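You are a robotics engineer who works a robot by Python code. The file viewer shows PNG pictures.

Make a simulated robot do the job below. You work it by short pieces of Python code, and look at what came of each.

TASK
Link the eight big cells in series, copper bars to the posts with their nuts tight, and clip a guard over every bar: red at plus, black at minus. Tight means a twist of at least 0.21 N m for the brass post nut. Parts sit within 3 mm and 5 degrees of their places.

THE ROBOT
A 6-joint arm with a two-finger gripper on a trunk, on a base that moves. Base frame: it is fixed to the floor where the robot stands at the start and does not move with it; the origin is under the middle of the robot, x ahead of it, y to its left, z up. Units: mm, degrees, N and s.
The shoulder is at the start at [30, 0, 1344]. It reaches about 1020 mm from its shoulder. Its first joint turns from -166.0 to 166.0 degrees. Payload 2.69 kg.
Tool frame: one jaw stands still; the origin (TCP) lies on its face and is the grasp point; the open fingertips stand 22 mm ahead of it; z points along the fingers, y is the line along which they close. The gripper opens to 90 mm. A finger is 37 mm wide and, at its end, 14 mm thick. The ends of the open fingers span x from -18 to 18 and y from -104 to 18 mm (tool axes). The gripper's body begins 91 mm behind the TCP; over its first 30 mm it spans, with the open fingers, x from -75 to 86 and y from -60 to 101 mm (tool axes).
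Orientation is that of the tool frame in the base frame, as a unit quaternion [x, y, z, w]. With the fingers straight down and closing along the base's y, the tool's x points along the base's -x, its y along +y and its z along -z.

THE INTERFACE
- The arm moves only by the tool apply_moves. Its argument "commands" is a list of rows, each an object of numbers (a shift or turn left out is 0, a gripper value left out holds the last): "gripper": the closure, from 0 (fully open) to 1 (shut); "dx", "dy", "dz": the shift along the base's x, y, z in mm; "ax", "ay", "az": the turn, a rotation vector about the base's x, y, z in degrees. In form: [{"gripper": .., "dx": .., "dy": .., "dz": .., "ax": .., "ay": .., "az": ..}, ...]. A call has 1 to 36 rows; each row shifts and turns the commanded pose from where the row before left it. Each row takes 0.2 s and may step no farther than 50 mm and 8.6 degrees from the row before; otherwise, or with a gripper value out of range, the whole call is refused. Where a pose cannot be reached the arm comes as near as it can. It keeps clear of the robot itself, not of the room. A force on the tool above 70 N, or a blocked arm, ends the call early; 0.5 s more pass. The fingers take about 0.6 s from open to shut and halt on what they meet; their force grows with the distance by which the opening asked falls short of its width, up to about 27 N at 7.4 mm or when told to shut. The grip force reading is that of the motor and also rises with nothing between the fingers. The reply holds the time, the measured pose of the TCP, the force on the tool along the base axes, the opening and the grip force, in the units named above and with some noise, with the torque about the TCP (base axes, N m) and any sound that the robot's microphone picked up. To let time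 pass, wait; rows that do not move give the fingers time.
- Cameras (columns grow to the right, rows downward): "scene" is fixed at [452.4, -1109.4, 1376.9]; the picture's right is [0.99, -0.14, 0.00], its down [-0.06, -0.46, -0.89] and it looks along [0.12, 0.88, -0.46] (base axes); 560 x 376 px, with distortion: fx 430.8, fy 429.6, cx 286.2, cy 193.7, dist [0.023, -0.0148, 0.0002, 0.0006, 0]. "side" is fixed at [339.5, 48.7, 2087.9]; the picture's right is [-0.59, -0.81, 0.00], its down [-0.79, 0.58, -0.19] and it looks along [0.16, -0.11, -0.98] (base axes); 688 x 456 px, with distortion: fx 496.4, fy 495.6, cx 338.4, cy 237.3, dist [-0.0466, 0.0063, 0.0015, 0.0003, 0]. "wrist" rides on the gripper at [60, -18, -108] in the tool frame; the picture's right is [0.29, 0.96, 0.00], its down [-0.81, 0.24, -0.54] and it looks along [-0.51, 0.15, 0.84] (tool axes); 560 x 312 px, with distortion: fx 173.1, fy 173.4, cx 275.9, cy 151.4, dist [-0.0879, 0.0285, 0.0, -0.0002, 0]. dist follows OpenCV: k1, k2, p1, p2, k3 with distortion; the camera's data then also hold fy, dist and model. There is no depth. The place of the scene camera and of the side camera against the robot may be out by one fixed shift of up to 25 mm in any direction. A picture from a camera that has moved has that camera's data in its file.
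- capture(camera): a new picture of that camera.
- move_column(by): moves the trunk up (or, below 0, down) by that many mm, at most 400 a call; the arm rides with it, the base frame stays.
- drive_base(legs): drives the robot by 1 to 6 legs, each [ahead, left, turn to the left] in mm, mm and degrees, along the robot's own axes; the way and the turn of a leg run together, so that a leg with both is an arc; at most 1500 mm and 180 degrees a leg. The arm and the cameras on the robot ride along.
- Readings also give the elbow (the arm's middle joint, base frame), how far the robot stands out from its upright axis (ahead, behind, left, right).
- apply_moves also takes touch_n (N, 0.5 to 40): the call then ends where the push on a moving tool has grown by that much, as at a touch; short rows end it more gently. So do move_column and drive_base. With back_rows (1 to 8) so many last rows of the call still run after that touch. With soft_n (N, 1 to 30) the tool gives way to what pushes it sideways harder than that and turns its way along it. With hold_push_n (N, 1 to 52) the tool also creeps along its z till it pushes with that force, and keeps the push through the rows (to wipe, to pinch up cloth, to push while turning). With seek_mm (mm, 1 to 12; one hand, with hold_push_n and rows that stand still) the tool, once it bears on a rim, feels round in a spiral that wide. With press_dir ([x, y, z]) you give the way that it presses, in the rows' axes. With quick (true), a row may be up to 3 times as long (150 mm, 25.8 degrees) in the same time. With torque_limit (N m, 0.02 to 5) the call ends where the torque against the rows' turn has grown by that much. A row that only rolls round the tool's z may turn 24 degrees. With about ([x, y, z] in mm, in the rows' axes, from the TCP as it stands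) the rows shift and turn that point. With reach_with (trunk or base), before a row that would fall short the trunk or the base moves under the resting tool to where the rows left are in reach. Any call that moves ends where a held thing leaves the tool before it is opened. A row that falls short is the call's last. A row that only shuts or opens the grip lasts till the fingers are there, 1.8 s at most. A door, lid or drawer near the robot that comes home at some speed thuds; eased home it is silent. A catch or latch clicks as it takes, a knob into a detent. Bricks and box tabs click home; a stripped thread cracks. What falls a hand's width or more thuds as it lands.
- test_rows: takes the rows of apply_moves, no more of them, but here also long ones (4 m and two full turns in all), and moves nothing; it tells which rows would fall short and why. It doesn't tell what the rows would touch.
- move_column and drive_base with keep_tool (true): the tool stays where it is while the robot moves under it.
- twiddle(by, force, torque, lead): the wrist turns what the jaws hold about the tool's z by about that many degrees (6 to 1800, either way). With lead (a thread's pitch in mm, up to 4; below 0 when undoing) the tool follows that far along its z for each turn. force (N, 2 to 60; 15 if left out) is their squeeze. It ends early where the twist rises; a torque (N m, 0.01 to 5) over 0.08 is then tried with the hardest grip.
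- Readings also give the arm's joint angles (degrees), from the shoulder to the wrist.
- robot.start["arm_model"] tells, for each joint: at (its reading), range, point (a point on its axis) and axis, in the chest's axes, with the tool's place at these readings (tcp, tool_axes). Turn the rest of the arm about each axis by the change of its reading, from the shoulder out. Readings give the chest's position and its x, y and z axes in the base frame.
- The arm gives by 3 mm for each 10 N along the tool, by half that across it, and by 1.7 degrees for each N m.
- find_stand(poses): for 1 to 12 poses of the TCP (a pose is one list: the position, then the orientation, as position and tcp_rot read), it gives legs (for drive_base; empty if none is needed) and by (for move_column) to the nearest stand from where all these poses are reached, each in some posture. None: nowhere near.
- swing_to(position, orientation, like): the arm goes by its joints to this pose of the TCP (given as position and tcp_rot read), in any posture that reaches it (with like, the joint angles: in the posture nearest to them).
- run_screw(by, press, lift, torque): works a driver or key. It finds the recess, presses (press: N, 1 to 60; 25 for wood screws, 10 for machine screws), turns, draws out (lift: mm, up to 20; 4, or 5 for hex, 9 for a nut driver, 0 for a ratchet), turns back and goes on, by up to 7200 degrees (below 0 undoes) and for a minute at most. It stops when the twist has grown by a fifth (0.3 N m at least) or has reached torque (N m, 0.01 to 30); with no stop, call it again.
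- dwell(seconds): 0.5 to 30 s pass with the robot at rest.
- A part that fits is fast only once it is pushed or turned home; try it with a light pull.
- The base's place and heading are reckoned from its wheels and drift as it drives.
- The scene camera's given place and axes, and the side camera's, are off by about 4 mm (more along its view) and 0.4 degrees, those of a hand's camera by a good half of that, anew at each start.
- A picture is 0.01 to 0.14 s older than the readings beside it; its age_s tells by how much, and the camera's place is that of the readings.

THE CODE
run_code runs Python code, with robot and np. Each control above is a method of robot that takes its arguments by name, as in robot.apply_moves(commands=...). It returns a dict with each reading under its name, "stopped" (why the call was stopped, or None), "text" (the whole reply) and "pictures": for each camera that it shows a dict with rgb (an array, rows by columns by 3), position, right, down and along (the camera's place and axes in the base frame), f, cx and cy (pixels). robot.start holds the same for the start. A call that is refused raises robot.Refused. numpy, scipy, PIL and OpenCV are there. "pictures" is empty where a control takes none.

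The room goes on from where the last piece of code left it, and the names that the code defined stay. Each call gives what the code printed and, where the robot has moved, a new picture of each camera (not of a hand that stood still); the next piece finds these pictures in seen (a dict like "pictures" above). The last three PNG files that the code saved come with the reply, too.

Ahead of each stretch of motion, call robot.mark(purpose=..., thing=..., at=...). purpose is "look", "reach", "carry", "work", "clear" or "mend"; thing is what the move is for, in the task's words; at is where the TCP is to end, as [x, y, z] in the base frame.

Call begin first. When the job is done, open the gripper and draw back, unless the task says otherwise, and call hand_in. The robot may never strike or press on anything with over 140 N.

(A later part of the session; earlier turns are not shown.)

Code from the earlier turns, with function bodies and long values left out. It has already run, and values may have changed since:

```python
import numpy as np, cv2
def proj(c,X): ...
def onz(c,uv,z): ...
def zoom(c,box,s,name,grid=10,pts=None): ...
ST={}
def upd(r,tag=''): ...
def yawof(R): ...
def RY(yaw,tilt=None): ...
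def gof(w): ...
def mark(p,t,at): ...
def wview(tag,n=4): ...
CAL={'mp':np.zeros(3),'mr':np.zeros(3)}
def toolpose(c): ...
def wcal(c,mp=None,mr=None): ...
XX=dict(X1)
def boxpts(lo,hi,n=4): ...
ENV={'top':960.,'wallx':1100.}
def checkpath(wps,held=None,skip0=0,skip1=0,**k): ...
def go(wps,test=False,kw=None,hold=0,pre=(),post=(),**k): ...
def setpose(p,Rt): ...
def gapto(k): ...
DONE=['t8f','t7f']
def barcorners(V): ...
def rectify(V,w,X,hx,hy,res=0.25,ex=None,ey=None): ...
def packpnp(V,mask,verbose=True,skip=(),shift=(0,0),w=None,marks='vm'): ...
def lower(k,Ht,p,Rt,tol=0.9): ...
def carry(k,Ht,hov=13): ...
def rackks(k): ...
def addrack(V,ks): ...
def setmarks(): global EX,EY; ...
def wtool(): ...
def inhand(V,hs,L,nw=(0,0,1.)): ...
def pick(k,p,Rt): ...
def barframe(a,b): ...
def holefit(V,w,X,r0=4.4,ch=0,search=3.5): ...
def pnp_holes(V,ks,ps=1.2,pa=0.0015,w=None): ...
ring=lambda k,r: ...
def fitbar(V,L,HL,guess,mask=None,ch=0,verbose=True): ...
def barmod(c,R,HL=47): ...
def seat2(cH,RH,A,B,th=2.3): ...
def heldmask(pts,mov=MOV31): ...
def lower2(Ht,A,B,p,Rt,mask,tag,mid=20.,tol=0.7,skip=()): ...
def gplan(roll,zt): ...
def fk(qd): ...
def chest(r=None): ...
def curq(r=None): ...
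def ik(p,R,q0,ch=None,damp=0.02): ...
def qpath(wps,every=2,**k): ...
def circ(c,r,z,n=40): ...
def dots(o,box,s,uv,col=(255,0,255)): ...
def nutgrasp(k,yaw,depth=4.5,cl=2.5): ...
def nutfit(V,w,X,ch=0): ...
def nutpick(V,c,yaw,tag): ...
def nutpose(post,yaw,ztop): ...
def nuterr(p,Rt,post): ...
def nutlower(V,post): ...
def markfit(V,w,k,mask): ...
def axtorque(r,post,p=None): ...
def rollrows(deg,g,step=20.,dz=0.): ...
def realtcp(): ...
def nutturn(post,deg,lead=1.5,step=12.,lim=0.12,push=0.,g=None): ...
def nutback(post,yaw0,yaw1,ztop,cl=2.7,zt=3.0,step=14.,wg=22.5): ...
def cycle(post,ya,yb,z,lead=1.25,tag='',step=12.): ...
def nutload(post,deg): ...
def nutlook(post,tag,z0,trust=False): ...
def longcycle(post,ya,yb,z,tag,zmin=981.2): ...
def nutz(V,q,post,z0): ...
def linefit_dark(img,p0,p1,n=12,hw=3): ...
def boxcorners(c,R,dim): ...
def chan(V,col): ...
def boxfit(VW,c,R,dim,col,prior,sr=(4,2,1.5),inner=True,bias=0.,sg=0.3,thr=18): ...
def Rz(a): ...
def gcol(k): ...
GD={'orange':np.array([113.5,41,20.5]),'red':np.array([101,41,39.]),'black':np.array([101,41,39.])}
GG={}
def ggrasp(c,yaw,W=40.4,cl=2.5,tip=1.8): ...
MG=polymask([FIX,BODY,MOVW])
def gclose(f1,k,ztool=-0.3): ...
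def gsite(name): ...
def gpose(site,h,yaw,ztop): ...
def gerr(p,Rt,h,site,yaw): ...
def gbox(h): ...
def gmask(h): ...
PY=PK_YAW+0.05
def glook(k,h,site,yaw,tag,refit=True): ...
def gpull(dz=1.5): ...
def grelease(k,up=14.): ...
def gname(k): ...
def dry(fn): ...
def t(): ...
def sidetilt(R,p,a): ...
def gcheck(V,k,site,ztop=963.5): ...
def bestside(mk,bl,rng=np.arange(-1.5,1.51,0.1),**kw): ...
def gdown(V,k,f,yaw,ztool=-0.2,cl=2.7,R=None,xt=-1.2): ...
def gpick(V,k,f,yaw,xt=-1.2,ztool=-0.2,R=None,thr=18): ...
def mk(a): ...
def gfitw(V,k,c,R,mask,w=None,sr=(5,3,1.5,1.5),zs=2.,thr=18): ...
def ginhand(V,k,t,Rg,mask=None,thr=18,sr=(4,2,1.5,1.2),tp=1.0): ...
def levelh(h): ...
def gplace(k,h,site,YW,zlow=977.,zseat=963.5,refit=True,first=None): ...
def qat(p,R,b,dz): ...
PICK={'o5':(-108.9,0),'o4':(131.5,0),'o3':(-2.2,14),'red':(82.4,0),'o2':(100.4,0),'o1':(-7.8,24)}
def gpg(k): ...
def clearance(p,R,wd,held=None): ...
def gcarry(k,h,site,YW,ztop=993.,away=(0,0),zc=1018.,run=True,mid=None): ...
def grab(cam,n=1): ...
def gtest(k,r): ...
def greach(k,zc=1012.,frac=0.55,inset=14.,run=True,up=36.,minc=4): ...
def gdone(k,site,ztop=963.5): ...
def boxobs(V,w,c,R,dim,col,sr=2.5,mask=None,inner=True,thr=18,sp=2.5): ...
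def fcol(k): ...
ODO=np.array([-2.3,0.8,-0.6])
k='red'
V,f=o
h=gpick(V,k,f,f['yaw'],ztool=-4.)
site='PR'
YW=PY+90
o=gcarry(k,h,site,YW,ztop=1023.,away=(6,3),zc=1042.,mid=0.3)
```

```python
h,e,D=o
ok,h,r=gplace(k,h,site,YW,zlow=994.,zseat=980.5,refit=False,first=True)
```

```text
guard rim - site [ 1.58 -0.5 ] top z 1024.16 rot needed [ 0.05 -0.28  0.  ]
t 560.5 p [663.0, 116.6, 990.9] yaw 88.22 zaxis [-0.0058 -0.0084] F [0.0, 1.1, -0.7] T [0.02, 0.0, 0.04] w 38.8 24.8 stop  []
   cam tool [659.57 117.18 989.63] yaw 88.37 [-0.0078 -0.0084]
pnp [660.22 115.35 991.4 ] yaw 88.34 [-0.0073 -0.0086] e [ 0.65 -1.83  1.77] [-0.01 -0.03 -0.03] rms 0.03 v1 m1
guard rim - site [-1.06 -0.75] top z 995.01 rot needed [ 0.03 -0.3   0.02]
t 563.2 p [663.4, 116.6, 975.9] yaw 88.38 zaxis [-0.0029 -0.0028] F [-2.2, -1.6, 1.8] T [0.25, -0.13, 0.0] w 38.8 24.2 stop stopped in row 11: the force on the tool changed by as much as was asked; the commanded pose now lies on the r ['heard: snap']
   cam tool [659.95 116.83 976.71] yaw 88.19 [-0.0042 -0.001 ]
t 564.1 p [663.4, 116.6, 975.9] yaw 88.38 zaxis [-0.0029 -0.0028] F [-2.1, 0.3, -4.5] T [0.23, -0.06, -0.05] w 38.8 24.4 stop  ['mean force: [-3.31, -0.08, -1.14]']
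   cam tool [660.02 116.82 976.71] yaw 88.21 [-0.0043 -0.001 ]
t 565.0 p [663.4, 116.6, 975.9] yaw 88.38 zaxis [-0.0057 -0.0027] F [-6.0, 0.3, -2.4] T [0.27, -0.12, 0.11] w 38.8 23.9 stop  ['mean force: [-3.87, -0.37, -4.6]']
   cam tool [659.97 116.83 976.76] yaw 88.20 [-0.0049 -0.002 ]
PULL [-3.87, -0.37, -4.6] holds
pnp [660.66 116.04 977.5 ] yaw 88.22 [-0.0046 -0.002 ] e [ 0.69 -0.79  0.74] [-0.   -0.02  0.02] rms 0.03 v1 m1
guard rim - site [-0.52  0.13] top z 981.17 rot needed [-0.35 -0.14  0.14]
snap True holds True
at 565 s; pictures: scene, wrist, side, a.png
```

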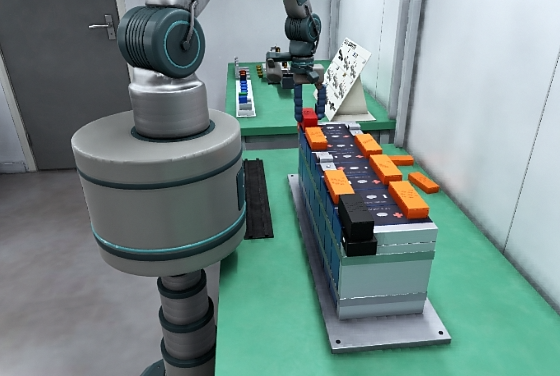

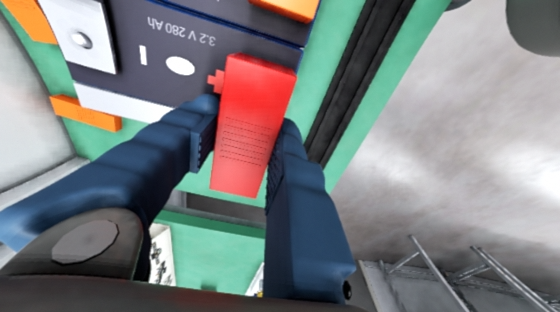

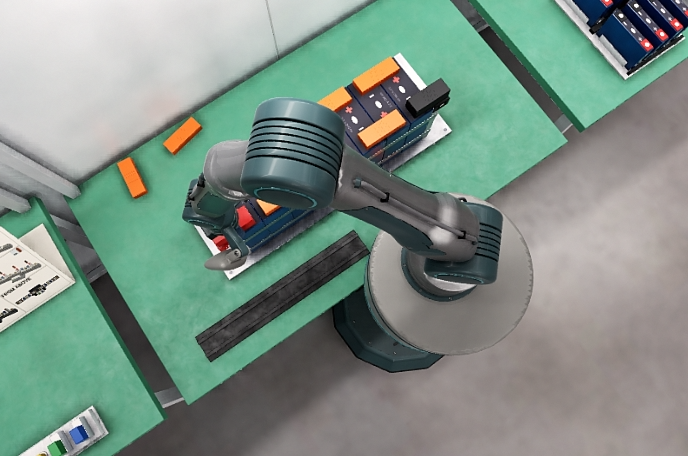

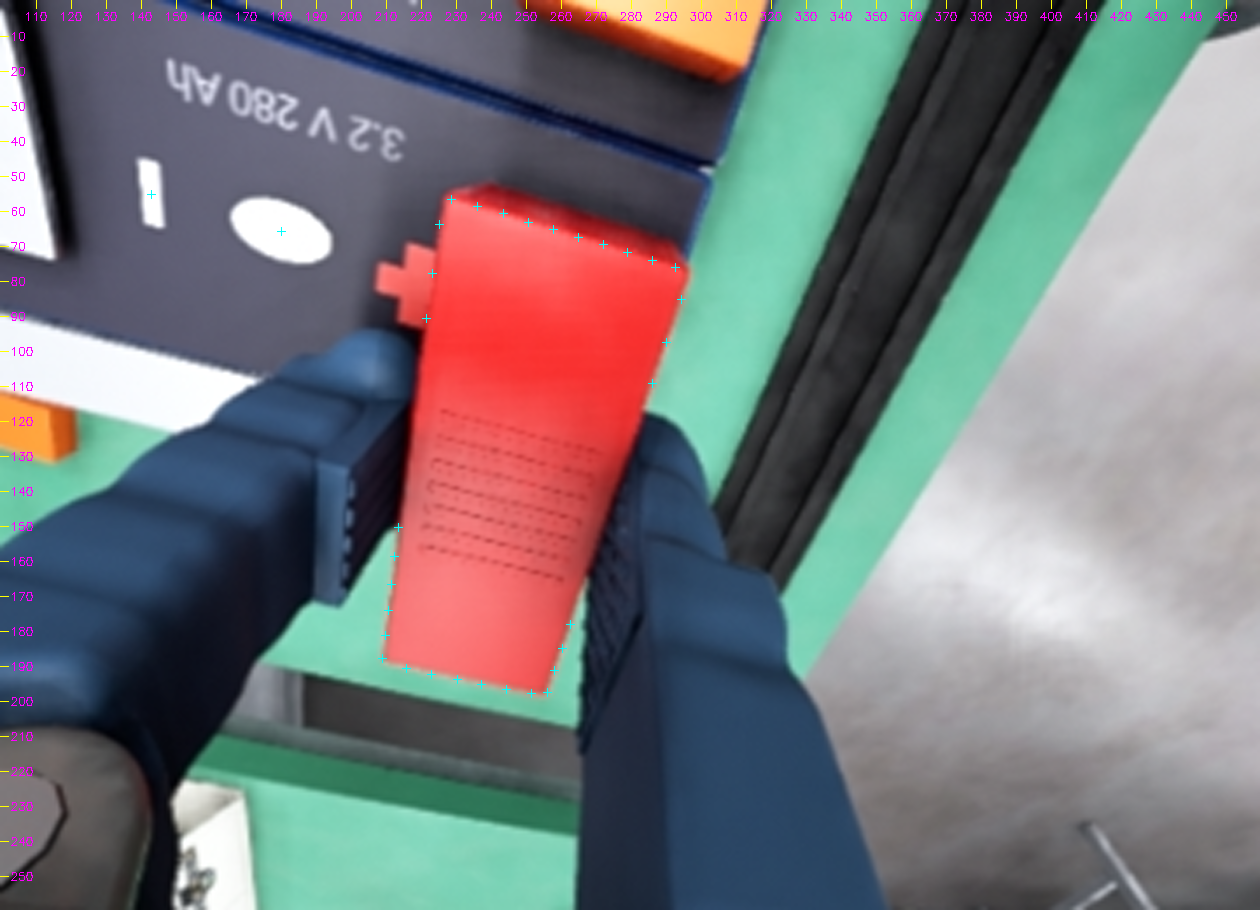

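```python
gdone('red','PR',980.8)
wps=[(ST['cp']+[0,0,40],None),(np.array([770,88,1035.]),RY(100.4))]
c_,t_=checkpath(wps,skip0=1,blend=[22]); assert c_>8
mark('reach','orange guard',gpg('o2'))
r=go(wps,blend=[22])
r=upd(robot.drive_base(legs=[[12.,395.,0.]],keep_tool=True)); print(r['text'])
V=wview('after drive 2'); ENV['ps']=6; ENV['pa']=0.008
p,Rt,q,D=packpnp(V,MG,skip=DONE)
zoom(V,(100,0,560,260),2.8,'a.png',pts=proj(wcal(V),[XX[j] for j in XX if j[0] in 'vxm' and j[1] in '123']))
```

```text
t 567.5 p [661.0, 117.0, 992.7] yaw 88.38 zaxis [-0.0057 -0.0056] F [-0.6, -0.3, 0.5] T [-0.01, -0.03, -0.01] w 53.1 0.0 stop  []
pnp [658.54 116.03 993.04] yaw 88.29 [-0.0057 -0.0024] e [ 0.1  -2.04  0.88] [-0.01 -0.02 -0.02] rms 0.02 v1 m1
SEATED red PR off [-0.35 -0.54  0.8 ] top 981.60 rot [ 0.1  0.2 -0.1] rms 0.20 n 137
path 7 {'pack': (30.4, 1), 'posts': (13.4, 1), 'wall': (274.8, 6), 'drum': (264.8, 1)} ['every row is in reach']
t 569.6 p [773.2, 87.5, 1033.9] yaw 100.30 zaxis [ 0.0059 -0.0023] F [-0.6, -0.7, 0.2] T [-0.01, 0.01, 0.03] w 53.1 0.1 stop  []
   rows 7 err [ 3.2 -0.5 -1.1] [-0.13 -0.34 -0.1 ]
t: 578.0
position: [773.3, 89.7, 1034.9]
tcp_rot: [0.767, -0.641, 0.002, -0.002]
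wrist_force: [0.0, 0.4, 0.3]
wrist_torque: [-0.02, 0.02, 0.0]
grip_width: 53.1
gripper_force: 0.1
joint angles: [14.0, 26.5, 0.0, 123.6, 0.1, 29.4, -114.3]
elbow: [553.8, 146.9, 1581.3]
trunk travel left (down, up): [-303.0, 237.0]
robot x, y, heading: [317.5, 197.4, -0.0]
stands out: [532.0, 270.0, 270.0, 270.0]
chest position: [317.4, 197.1, 1233.0]
chest axes: [[1.0, -0.0008, -0.0027], [0.0009, 1.0, 0.0008], [0.0027, -0.0008, 1.0]]
pnp [ 771.67   85.89 1035.05] yaw 100.13 [ 0.0026 -0.0019] e [ 0.95 -5.08  0.62] [-0.17  0.1  -0.08] rms 0.03 m1 v2 x2 m2
at 578 s; pictures: scene, wrist, side, a.png
```

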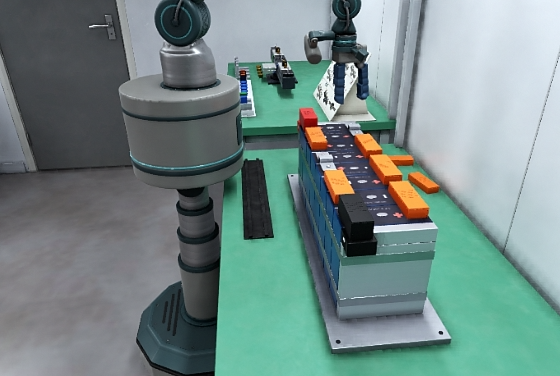

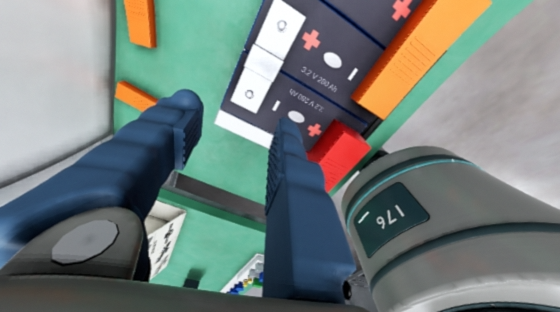

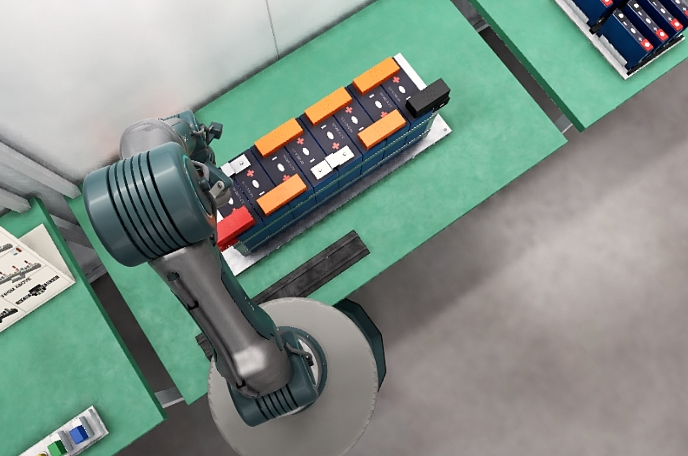

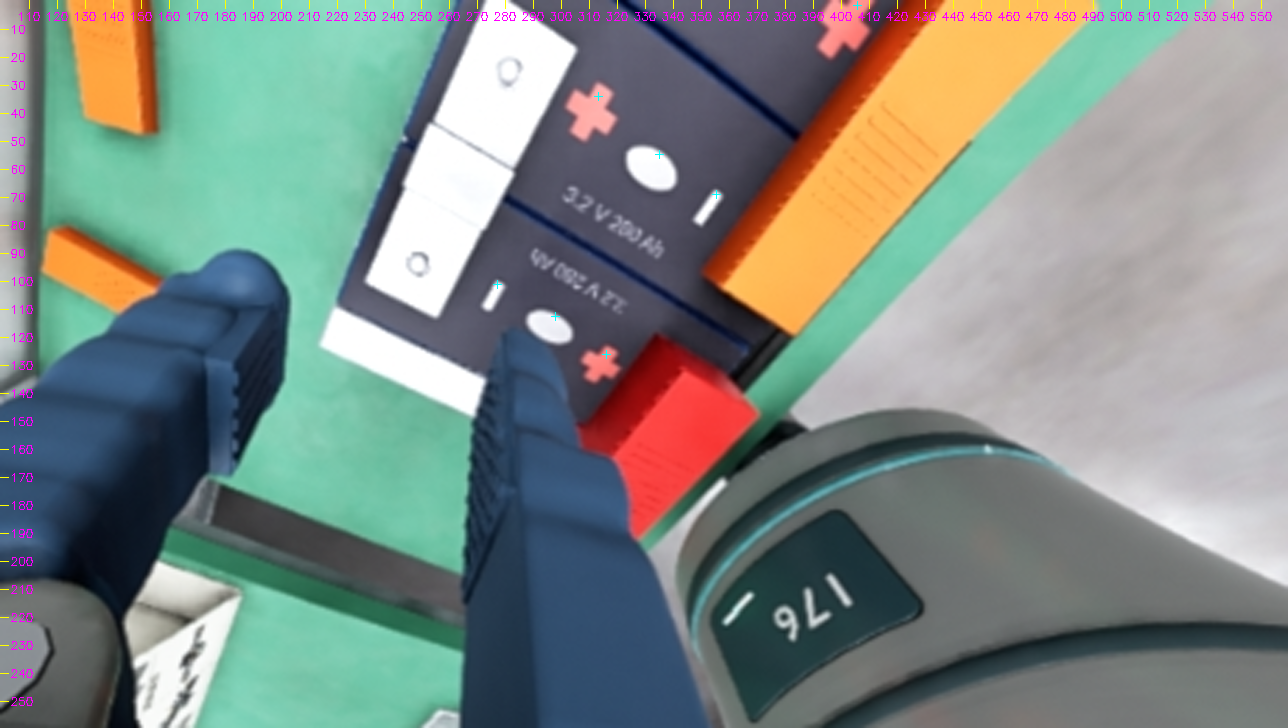

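```python
ODO=ODO+[0.3,-4.2,0.3]; ENV['ps']=1.8; ENV['pa']=0.0025
setpose(p,Rt)
k='o2'; GG[k]['c']=np.array([1059.,93.5,743.5]); pg=gpg(k); yw=100.5
wps=[(np.r_[pg[:2]-[16,0],1010],RY(yw)),(pg+[-8,0,110],None),(pg+[-2,0,42],None)]; bl=[110,40]
c_,t_=checkpath(wps,blend=bl); qpath(wps,every=3,blend=bl)
if c_>4 and 'every row' in t_:
    r=go(wps,blend=bl,hold=1); assert not r['stopped']
    V=wview('pre '+k); f=gfitw(V,k,GG[k]['c']+[0,0,0.5],GG[k]['R'],MG,sr=(7,4,2,1.5))
    zoom(V,(0,0,460,312),2.8,'a.png',pts=f['E'][0][::3])
    C=grab('scene',4); zoom(C,(370,60,470,210),7,'b.png')
```

```text
path 14 {'pack': (41.4, 2), 'posts': (62.0, 0), 'wall': (9.9, 13), 'drum': (273.1, 0)} ['every row is in reach']
0 [ 780.   86. 1034.] [  14.   27.  122.   -0.   30. -114.] 0.0
3 [ 876.   87. 1025.] [  11.   37.  104.   -0.   38. -111.] 0.0
6 [989.  89. 997.] [   9.   52.   79.   -0.   49. -110.] 0.0
9 [1027.   89.  892.] [   9.   67.   66.   -0.   47. -109.] 0.0
12 [1034.   89.  795.] [   9.   79.   57.   -0.   44. -109.] 0.0
13 [1035.   89.  787.] [   9.   80.   56.   -0.   44. -109.] 0.0
max step [1.  5.9 8.7 0.5 3.7 0.9] min|pitch| 30.3 last [   9.   80.   56.   -0.   44. -109.]
t 581.7 p [1037.9, 96.7, 786.6] yaw 100.71 zaxis [ 0.0044 -0.001 ] F [-0.1, 0.2, -0.5] T [0.01, -0.01, -0.01] w 53.1 0.1 stop  []
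   rows 15 err [ 2.9  7.2 -0.4] [-0.06 -0.25  0.21]
o2 c [1060.44   95.3   744.28] yaw -79.56 b 0.05 rms 0.09 n 116 in tool [  2.73 -24.04  42.55]
at 582 s; pictures: scene, wrist, side, a.png, b.png
```

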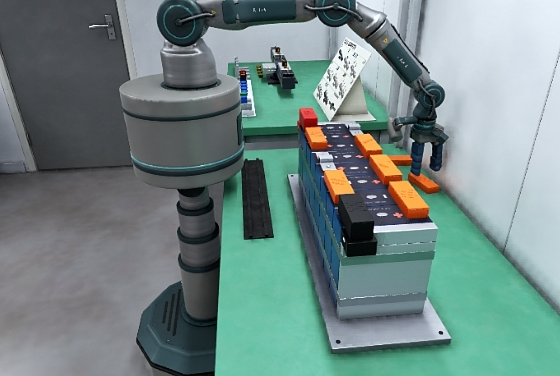

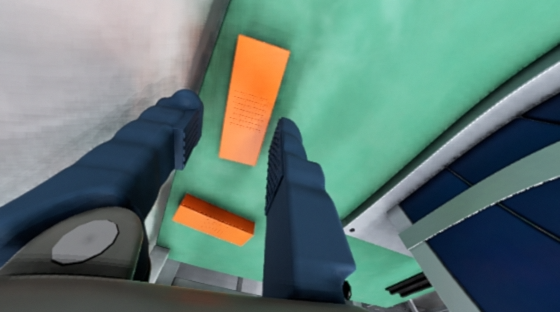

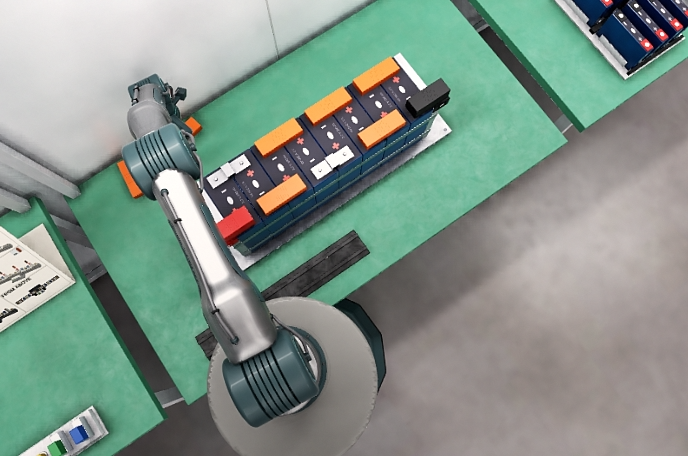

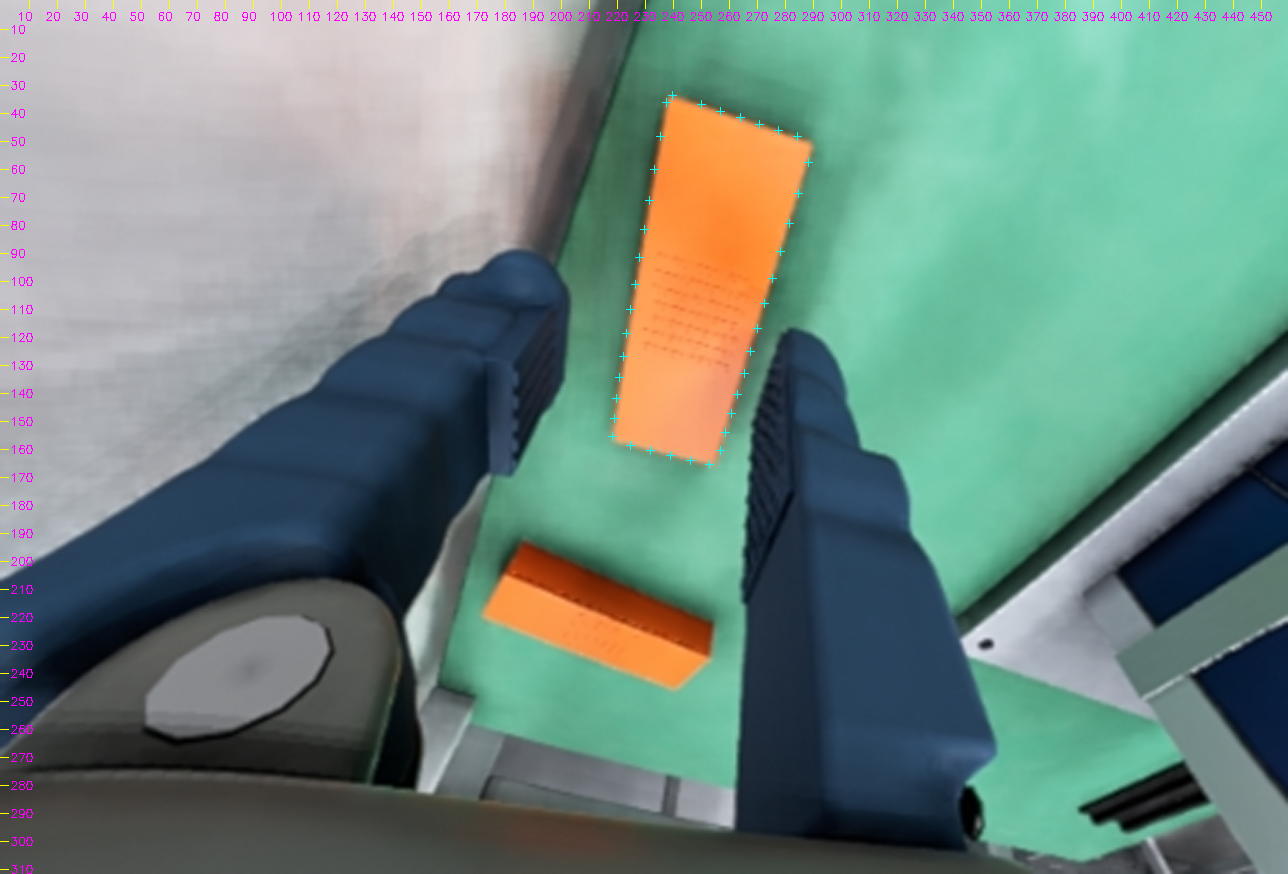

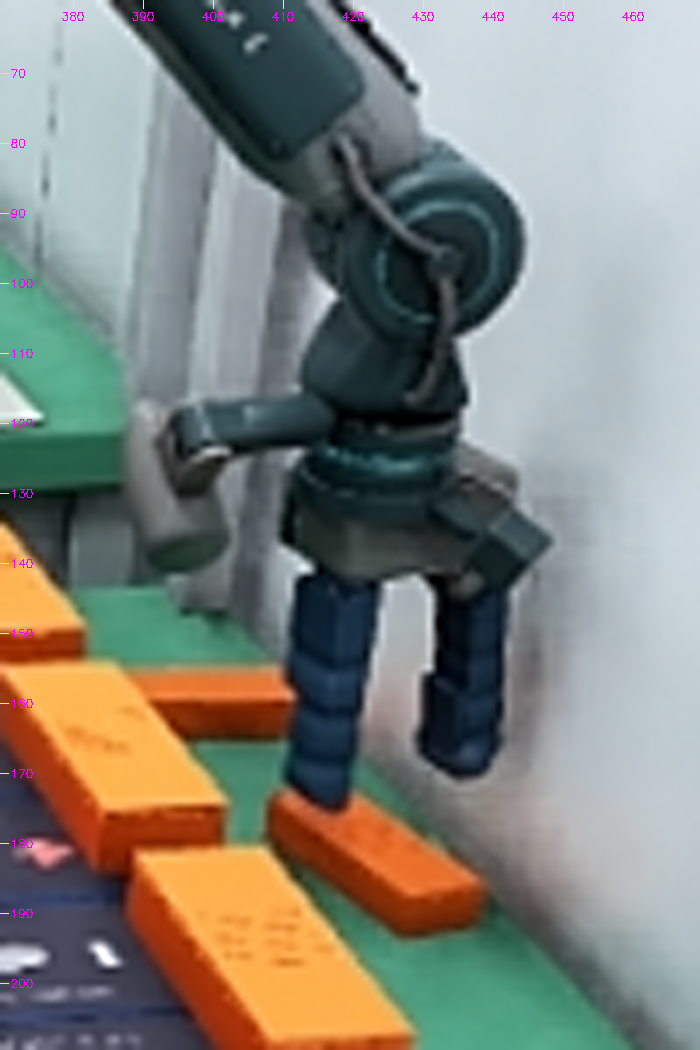

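```python
h=gpick(V,k,f,f['yaw']+180,ztool=0.,xt=-0.8)
site='b4'; YW=PY+90
o=gcarry(k,h,site,YW,away=(-40,-15),mid=0.3)
if o:
    h,e,D=o
    if len(D)>=2 and np.abs(e[:2]).max()<5: ok,h,r=gplace(k,h,site,YW,first=True)
```

```text
t 584.0 p [1039.5, 92.8, 742.4] yaw 100.30 zaxis [ 0.0015 -0.0013] F [0.0, -0.1, -0.4] T [-0.02, -0.02, -0.01] w 53.1 0.0 stop  []
   cam tool [1036.12   89.74  743.47] yaw 100.27 [ 0.003  -0.0008]
o2 c [1058.48   94.83  743.71] yaw -79.53 b -0.01 rms 0.10 n 115 in tool [ -1.02 -22.91  -0.17]
t 585.2 p [1041.9, 93.2, 744.3] yaw 100.30 zaxis [ 0. -0.] F [0.9, -0.1, 0.0] T [0.05, 0.01, -0.01] w 38.6 24.0 stop  ['mean force: [0.41, -0.11, 0.1]']
   cam tool [1039.55   90.41  744.27] yaw 100.27 [ 0.0006 -0.0002]
in hand [ -1.59 -19.33   0.05] rot [ 0.17 -0.05 -0.16] b -0.02 rms 0.08 n 97 sd [0.06 0.04 0.16 0.38 0.14 0.04]
path 22 {'pack': (27.7, 19), 'posts': (107.7, 15), 'wall': (6.3, 0), 'drum': (271.2, 19)} ['every row is in reach']
max step [4.2 5.  5.8 0.2 2.8 3.5] min|pitch| 27.1 last [  50.   34.  118.   -0.   27. -138.]
t 590.0 p [652.9, -161.6, 993.8] yaw 88.06 zaxis [ 0.0014 -0.0014] F [0.3, -0.5, -0.5] T [0.0, -0.01, -0.05] w 38.6 23.6 stop  []
   rows 23 err [0.4 3.1 0.7] [-0.03 -0.11 -0.08]
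in hand [ -1.37 -19.42   3.67] rot [ 0.   -0.05  0.03] b 0.00 rms 0.09 n 74 sd [0.08 0.05 0.21 0.45 0.19 0.05]
pnp [ 650.4  -166.12  994.14] yaw 88.02 [-0.0004 -0.0005] e [-0.78 -1.86  0.33] [-0.11 -0.03 -0.  ] rms 0.06 v2 m2 v5 m5
guard rim - site [-1.98 -1.66] top z 990.46 rot needed [-0.03 -0.02  0.3 ]
guard rim - site [-1.98 -1.66] top z 990.46 rot needed [-0.03 -0.02  0.3 ]
t 591.2 p [657.1, -160.5, 980.8] yaw 88.06 zaxis [0.0014 0.0014] F [0.4, -0.2, -0.4] T [0.0, 0.0, 0.03] w 38.6 24.2 stop  []
   cam tool [ 653.64 -162.61  979.86] yaw 87.98 [0.0002 0.0027]
pnp [ 654.   -164.79  979.86] yaw 87.99 [0.0016 0.0002] e [ 0.35 -2.17 -0.  ] [-0.14 -0.08  0.01] rms 0.08 v2 m2 v5 m5
guard rim - site [ 1.67 -0.32] top z 976.22 rot needed [-0.07  0.09  0.33]
t 593.8 p [655.8, -159.2, 967.2] yaw 88.06 zaxis [ 0.0028 -0.    ] F [-1.3, -0.3, 0.5] T [-0.03, -0.1, 0.03] w 38.6 24.2 stop stopped in row 10: the force on the tool changed by as much as was asked; the commanded pose now lies on the r ['heard: snap']
   cam tool [ 653.8  -162.5   967.42] yaw 87.99 [ 0.0045 -0.0018]
t 594.7 p [655.8, -159.2, 967.2] yaw 88.06 zaxis [ 0.0028 -0.    ] F [-1.4, -0.3, -2.9] T [-0.04, -0.08, 0.01] w 38.6 24.2 stop  ['mean force: [-1.09, -1.04, -1.87]']
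   cam tool [ 653.87 -162.5   967.42] yaw 87.99 [ 0.0043 -0.0018]
PULL [-1.09, -1.04, -1.87] holds
pnp [ 652.23 -164.45  967.58] yaw 87.96 [ 0.0045 -0.002 ] e [-1.65 -1.95  0.16] [-0.01 -0.01 -0.03] rms 0.06 v2 m2 v5 m5
guard rim - site [-0.03 -0.04] top z 964.00 rot needed [0.06 0.26 0.36]
snap True holds True
at 595 s; pictures: scene, wrist, side, b.png, a.png
```

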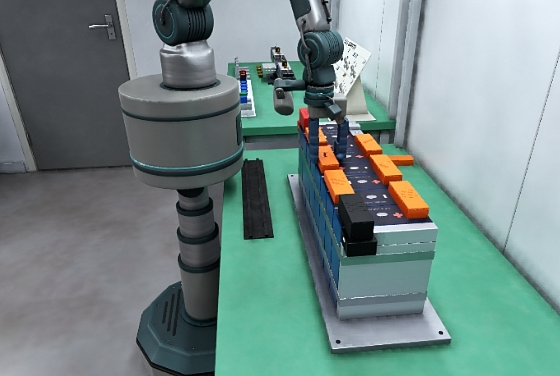

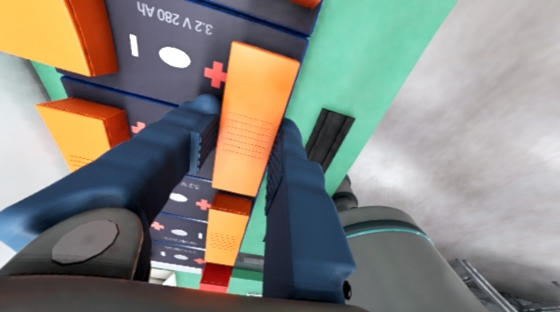

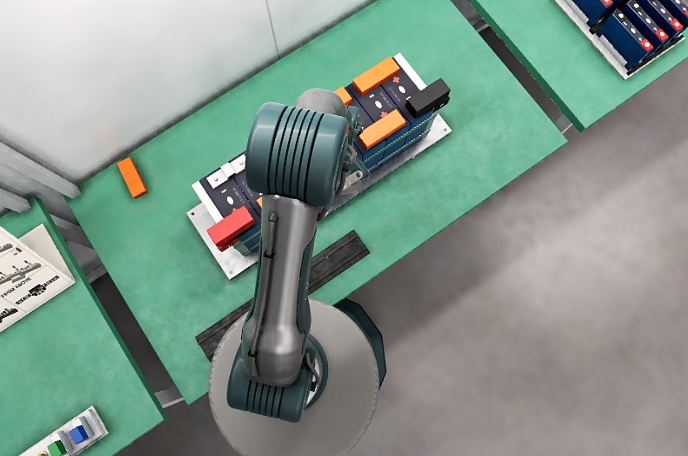

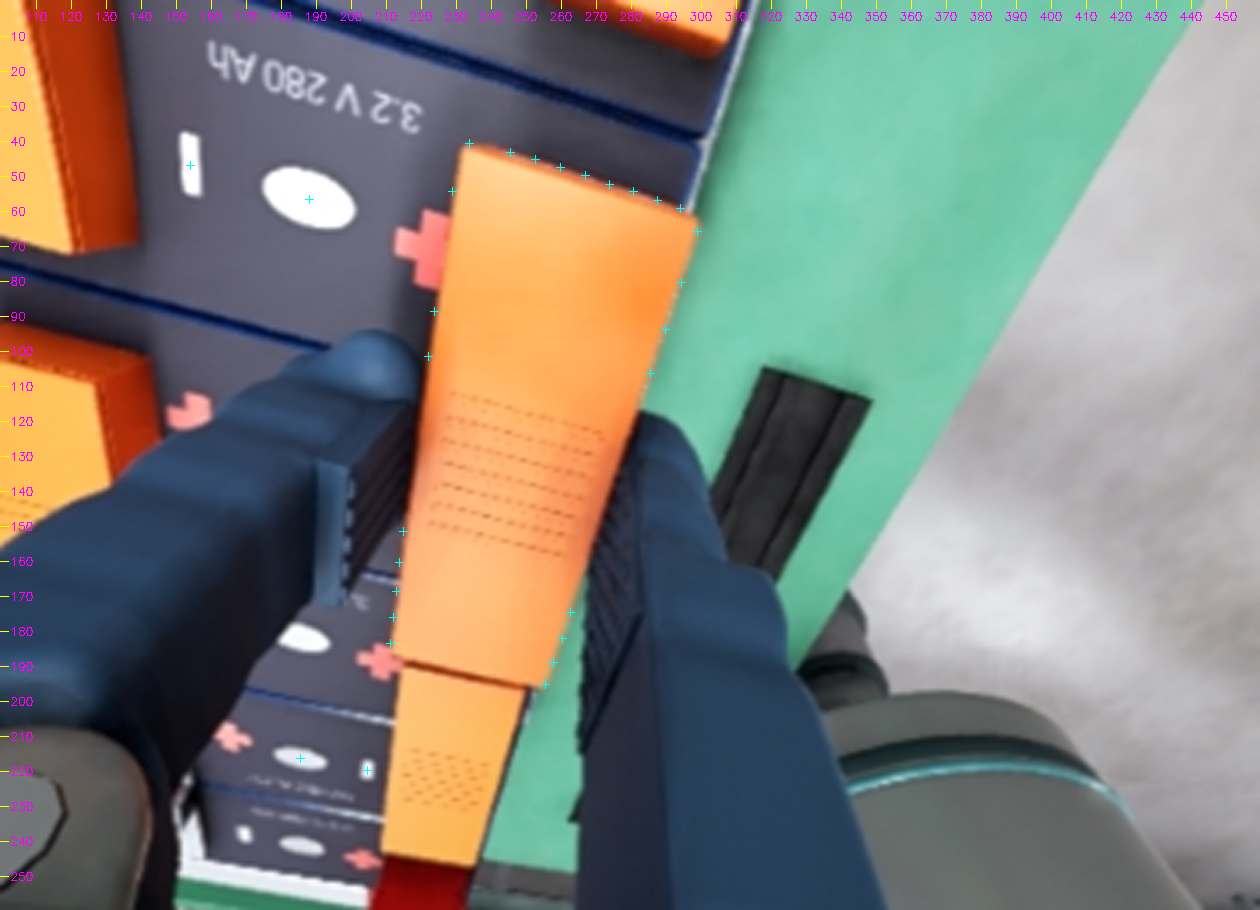

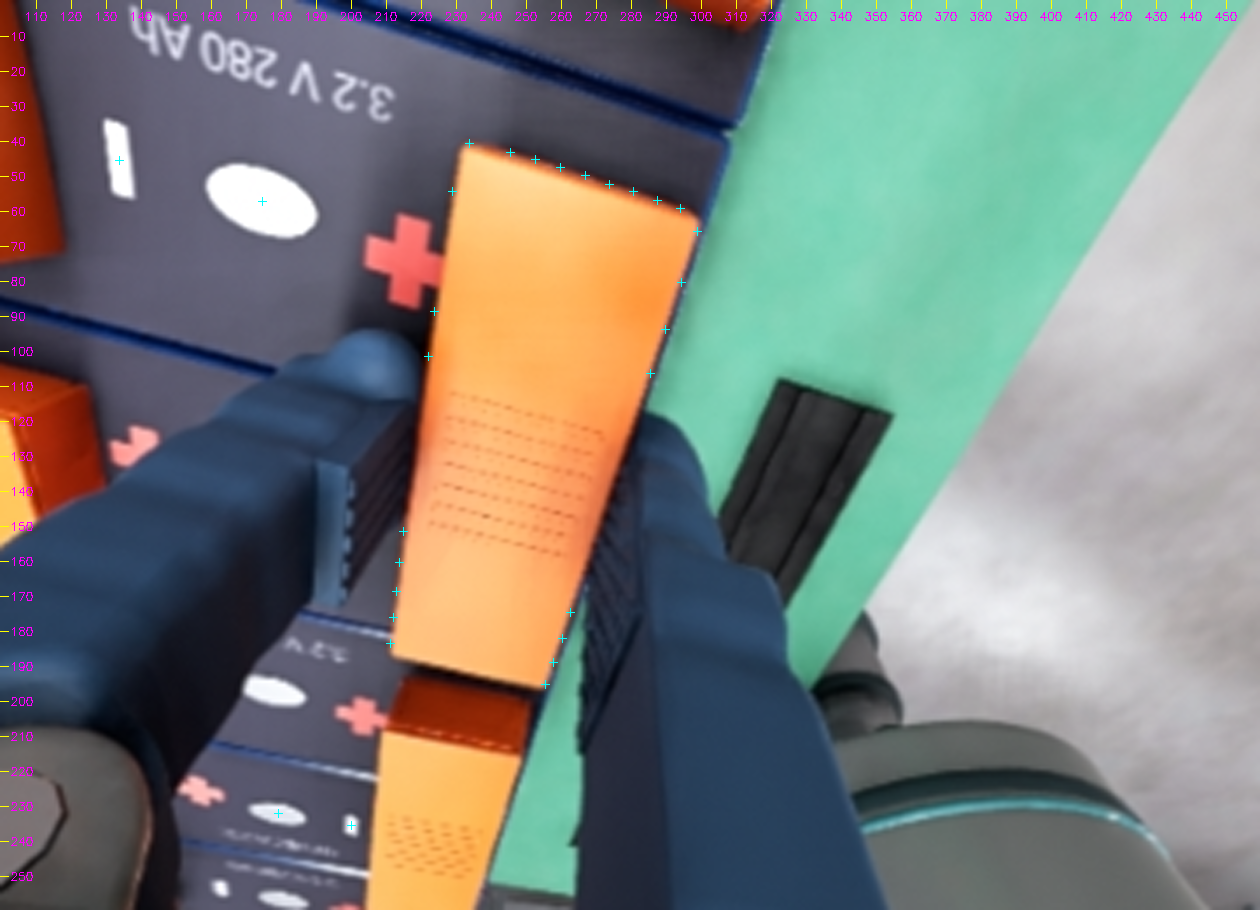

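```python
gdone('o2','b4')
GG['o1']['c']=np.array([1038.5,278.,743.5]); PICK['o1']=(-7.8,20)
k='o1'
def mk():
    yw=PICK[k][0]; pg=gpg(k); p0=ST['cp']
    return [(p0+[0,0,38],None),(np.array([800,60,1030.]),RY(40)),(np.array([930,240,1010.]),RY(yw)),(np.r_[pg[:2]-[14,0],940],None),(pg+[-4,0,110],None),(pg+[-2,0,42],None)]
bl=[22,100,80,50,40]
c_,t_=checkpath(mk(),skip0=1,blend=bl); qpath(mk(),every=3,blend=bl)
if c_>8 and 'every row' in t_:
    mark('reach',gname(k),gpg(k)); r=go(mk(),blend=bl,hold=1); assert not r['stopped']
    V=wview('pre '+k); f=gfitw(V,k,GG[k]['c']+[0,0,0.5],GG[k]['R'],MG,sr=(7,4,2,1.5))
    zoom(V,(100,0,460,260),3.5,'a.png',pts=f['E'][0][::3])
    C=grab('scene',4); P=toolpose(V)[0]+ST['cR'].apply(boxpts((-82,50,-170),(10,105,-91),2)); zoom(C,(360,50,460,190),7,'b.png',pts=proj(CAL['scene'],P))
```

```text
t 596.2 p [653.1, -159.8, 982.3] yaw 88.06 zaxis [ 0.0028 -0.    ] F [0.0, 0.2, -0.2] T [-0.01, 0.0, 0.0] w 52.6 0.1 stop  []
pnp [ 649.72 -164.18  982.42] yaw 87.99 [ 0.0037 -0.0007] e [-0.4  -1.54 -0.62] [-0.02 -0.08  0.05] rms 0.09 v2 x2 m2 v3 m4 v5 m5
SEATED o2 b4 off [-0.19 -0.04  1.01] top 964.51 rot [-0.62  0.32 -0.33] rms 0.13 n 110
path 23 {'pack': (29.0, 1), 'posts': (64.7, 7), 'wall': (15.3, 22), 'drum': (265.8, 3)} ['every row is in reach']
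0 [ 650. -163.  993.] [  49.   34.  119.   -0.   27. -137.] 0.0
3 [ 691. -102. 1023.] [  40.   29.  121.   -0.   29. -115.] 0.0
6 [ 760.   -0. 1027.] [ 25.  29. 120.  -0.  30. -77.] 0.0
9 [ 826.   96. 1025.] [ 11.  33. 114.  -0.  33. -41.] 0.0
12 [ 889.  183. 1016.] [  1.  38. 104.  -0.  38.  -8.] 0.0
15 [951. 256. 989.] [-6. 48. 90. -0. 42. 14.] 0.0
18 [1012.  303.  900.] [-9. 64. 71. -0. 45. 17.] 0.0
21 [1019.  303.  797.] [-9. 77. 61. -0. 42. 17.] 0.0
22 [1020.  303.  787.] [-9. 78. 60. -0. 42. 17.] 0.0
max step [ 5.2  5.7  7.1  0.4  2.7 12.6] min|pitch| 26.8 last [-9. 78. 60. -0. 42. 17.]
t 601.7 p [1022.2, 306.1, 786.9] yaw -7.68 zaxis [ 0.002  -0.0001] F [-0.4, 0.1, -0.8] T [0.0, -0.01, 0.01] w 52.6 0.2 stop  []
   rows 24 err [ 2.5  3.2 -0.1] [-0.01 -0.11  0.12]
o1 c [1039.21  277.96  743.33] yaw -7.70 b 0.03 rms 0.13 n 114 in tool [-23.63 -21.47  42.57]
at 602 s; pictures: scene, wrist, side, a.png, b.png
```

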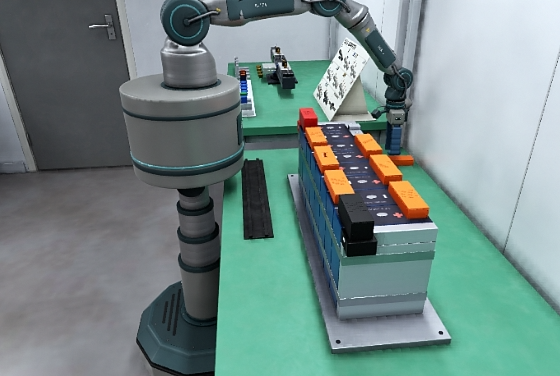

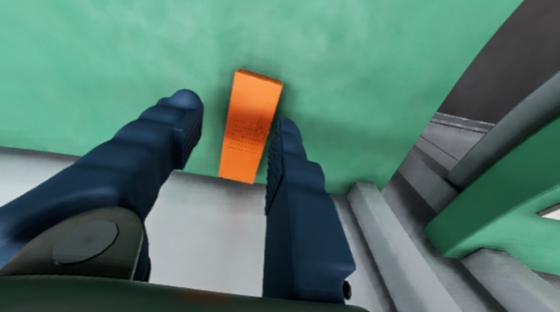

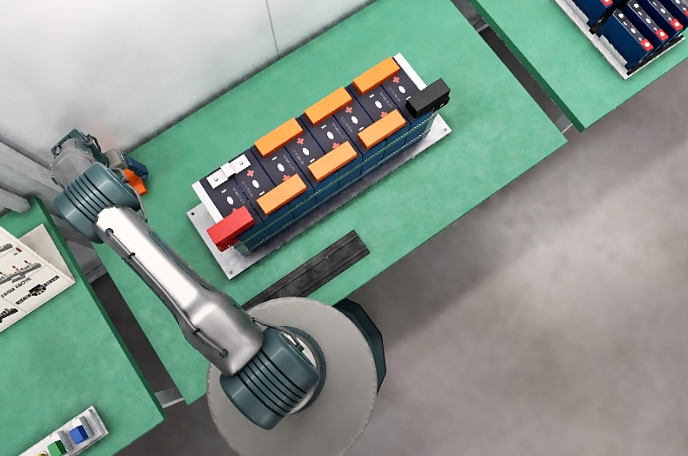

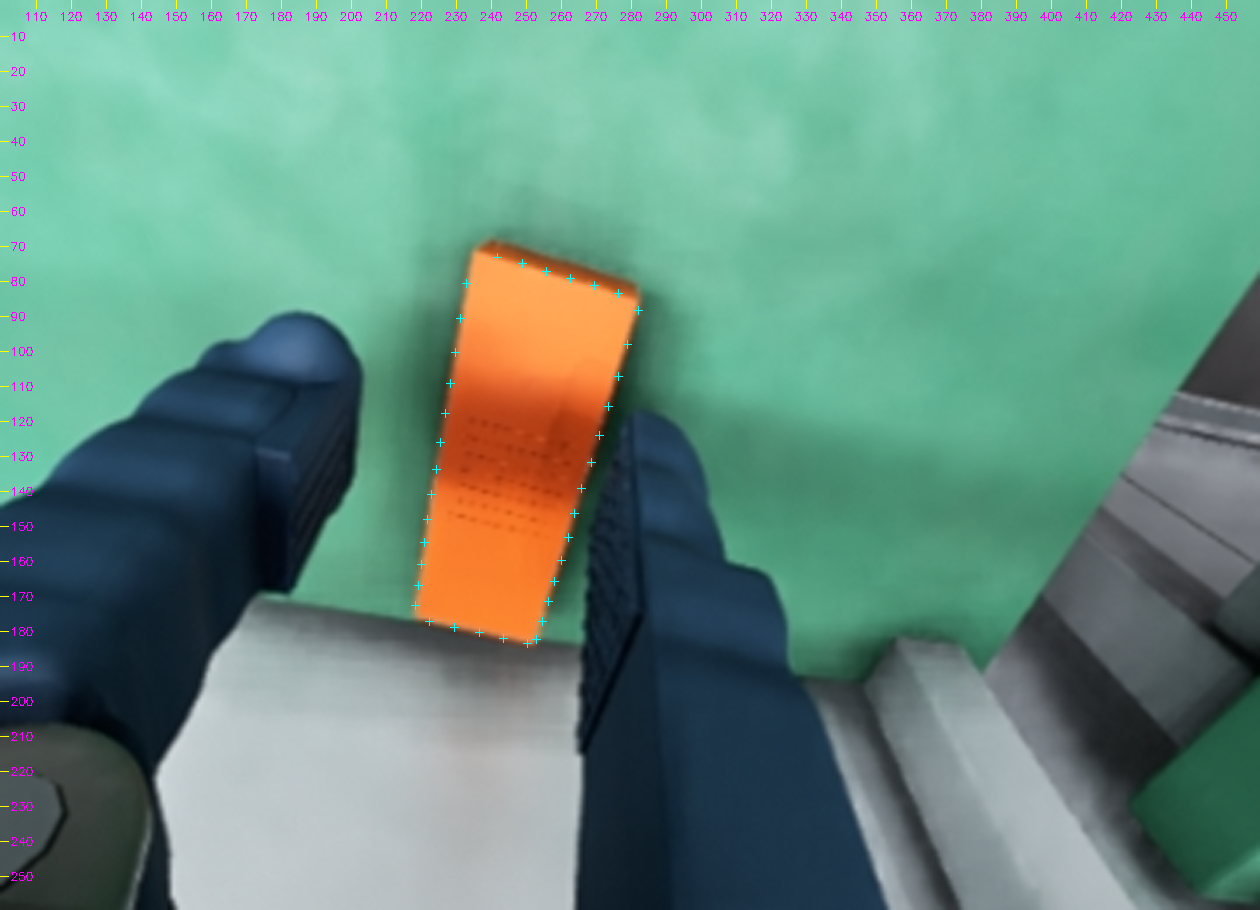

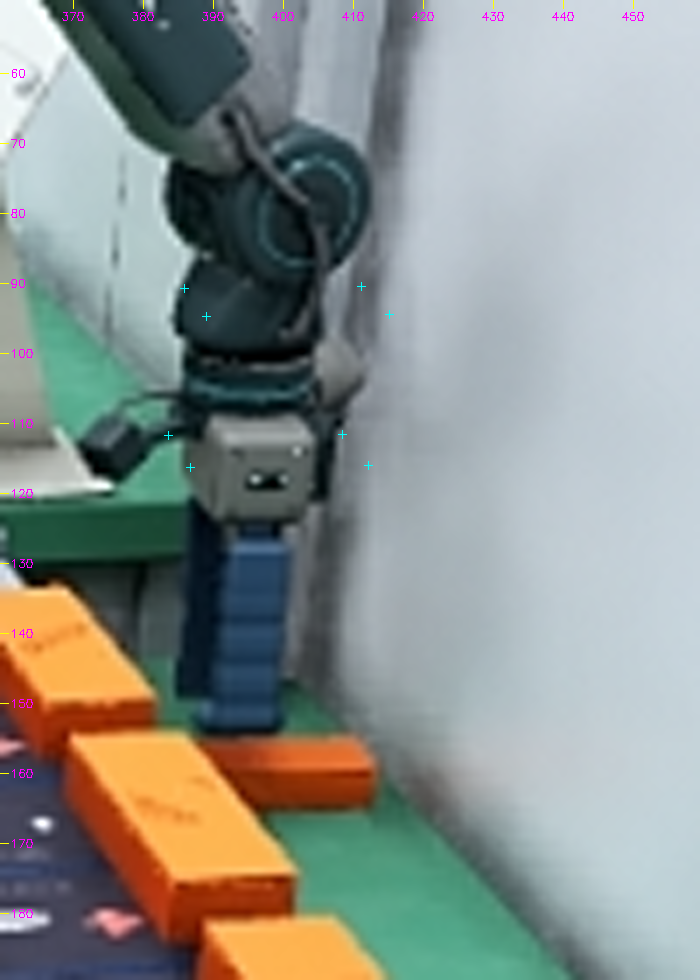

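```python
print('post corner',onz(wcal(V),(356,182),722.7)[0].round(0))
h=gpick(V,k,f,f['yaw'],ztool=-0.9,xt=-20.)
site='b1'; YW=PY+90
h=levelh(h); pt,Rp=gpose(site,h,YW,993); p0=ST['cp']; y0=yawof(ST['cR'])
wps=[(p0+[-2,0,90],None),(np.r_[p0[:2]+[-35,-25],1018],RY(y0+25)),(np.r_[pt[:2],1018],Rp),(pt,None)]; bl=[40,75,20]
c_,t_=checkpath(wps,held=gbox(h),skip1=2,blend=bl,v=32,acc=7)
if c_>5 and 'every row' in t_:
    mark('carry',gname(k),pt-[0,0,30]); r=go(wps,blend=bl,v=32,acc=7,hold=1,pre=[dict(gripper=gof(30))]); assert not r['stopped']
    V,h,e,rot,q,D=glook(k,h,site,YW,'hover')
    zoom(V,(100,0,460,260),3.5,'b.png',pts=np.vstack([proj(q,[XX[j] for j in D]),h['E'][0][::3]]))
```

```text
post corner [1094.  426.  723.]
t 603.9 p [1026.3, 307.0, 743.7] yaw -7.68 zaxis [ 0.002  -0.0001] F [0.4, 0.5, -0.9] T [0.01, -0.02, 0.05] w 52.6 0.1 stop  []
   cam tool [1023.13  303.93  742.05] yaw -7.60 [-0.002  -0.0026]
o1 c [1040.22  279.3   742.84] yaw -7.66 b -0.00 rms 0.13 n 112 in tool [-20.19 -22.16  -0.76]
t 605.3 p [1025.2, 304.4, 743.1] yaw -7.68 zaxis [-0.0001 -0.002 ] F [0.0, -0.4, -0.1] T [0.03, 0.02, 0.0] w 38.8 24.4 stop  ['mean force: [-0.21, 0.11, -0.21]']
   cam tool [1021.98  300.19  742.69] yaw -7.67 [-0.0045 -0.0032]
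in hand [-20.1  -19.36  -1.23] rot [-0.1  -0.11  0.15] b -0.02 rms 0.10 n 94 sd [0.08 0.04 0.22 0.36 0.14 0.05]
path 24 {'pack': (20.5, 21), 'posts': (62.6, 21), 'wall': (12.5, 0), 'drum': (279.9, 21)} ['every row is in reach']
t 611.4 p [785.5, 33.1, 990.6] yaw 88.38 zaxis [-0.0084  0.0029] F [-0.4, 0.0, -0.7] T [-0.01, 0.0, 0.01] w 38.8 24.2 stop  []
   rows 26 err [ 4.2  4.5 -1.2] [ 0.28  0.5  -0.06]
in hand [-20.33 -19.32  -0.92] rot [ 0.09 -0.2   0.14] b 0.01 rms 0.14 n 91 sd [0.11 0.05 0.28 0.31 0.19 0.07]
pnp [781.49  28.44 991.2 ] yaw 88.46 [-0.0074  0.0046] e [-0.43 -0.72  0.11] [0.01 0.03 0.04] rms 0.05 v2 m2 v3
guard rim - site [-0.02  0.27] top z 992.06 rot needed [-0.47 -0.33 -0.03]
at 611 s; pictures: scene, wrist, side, a.png, b.png
```

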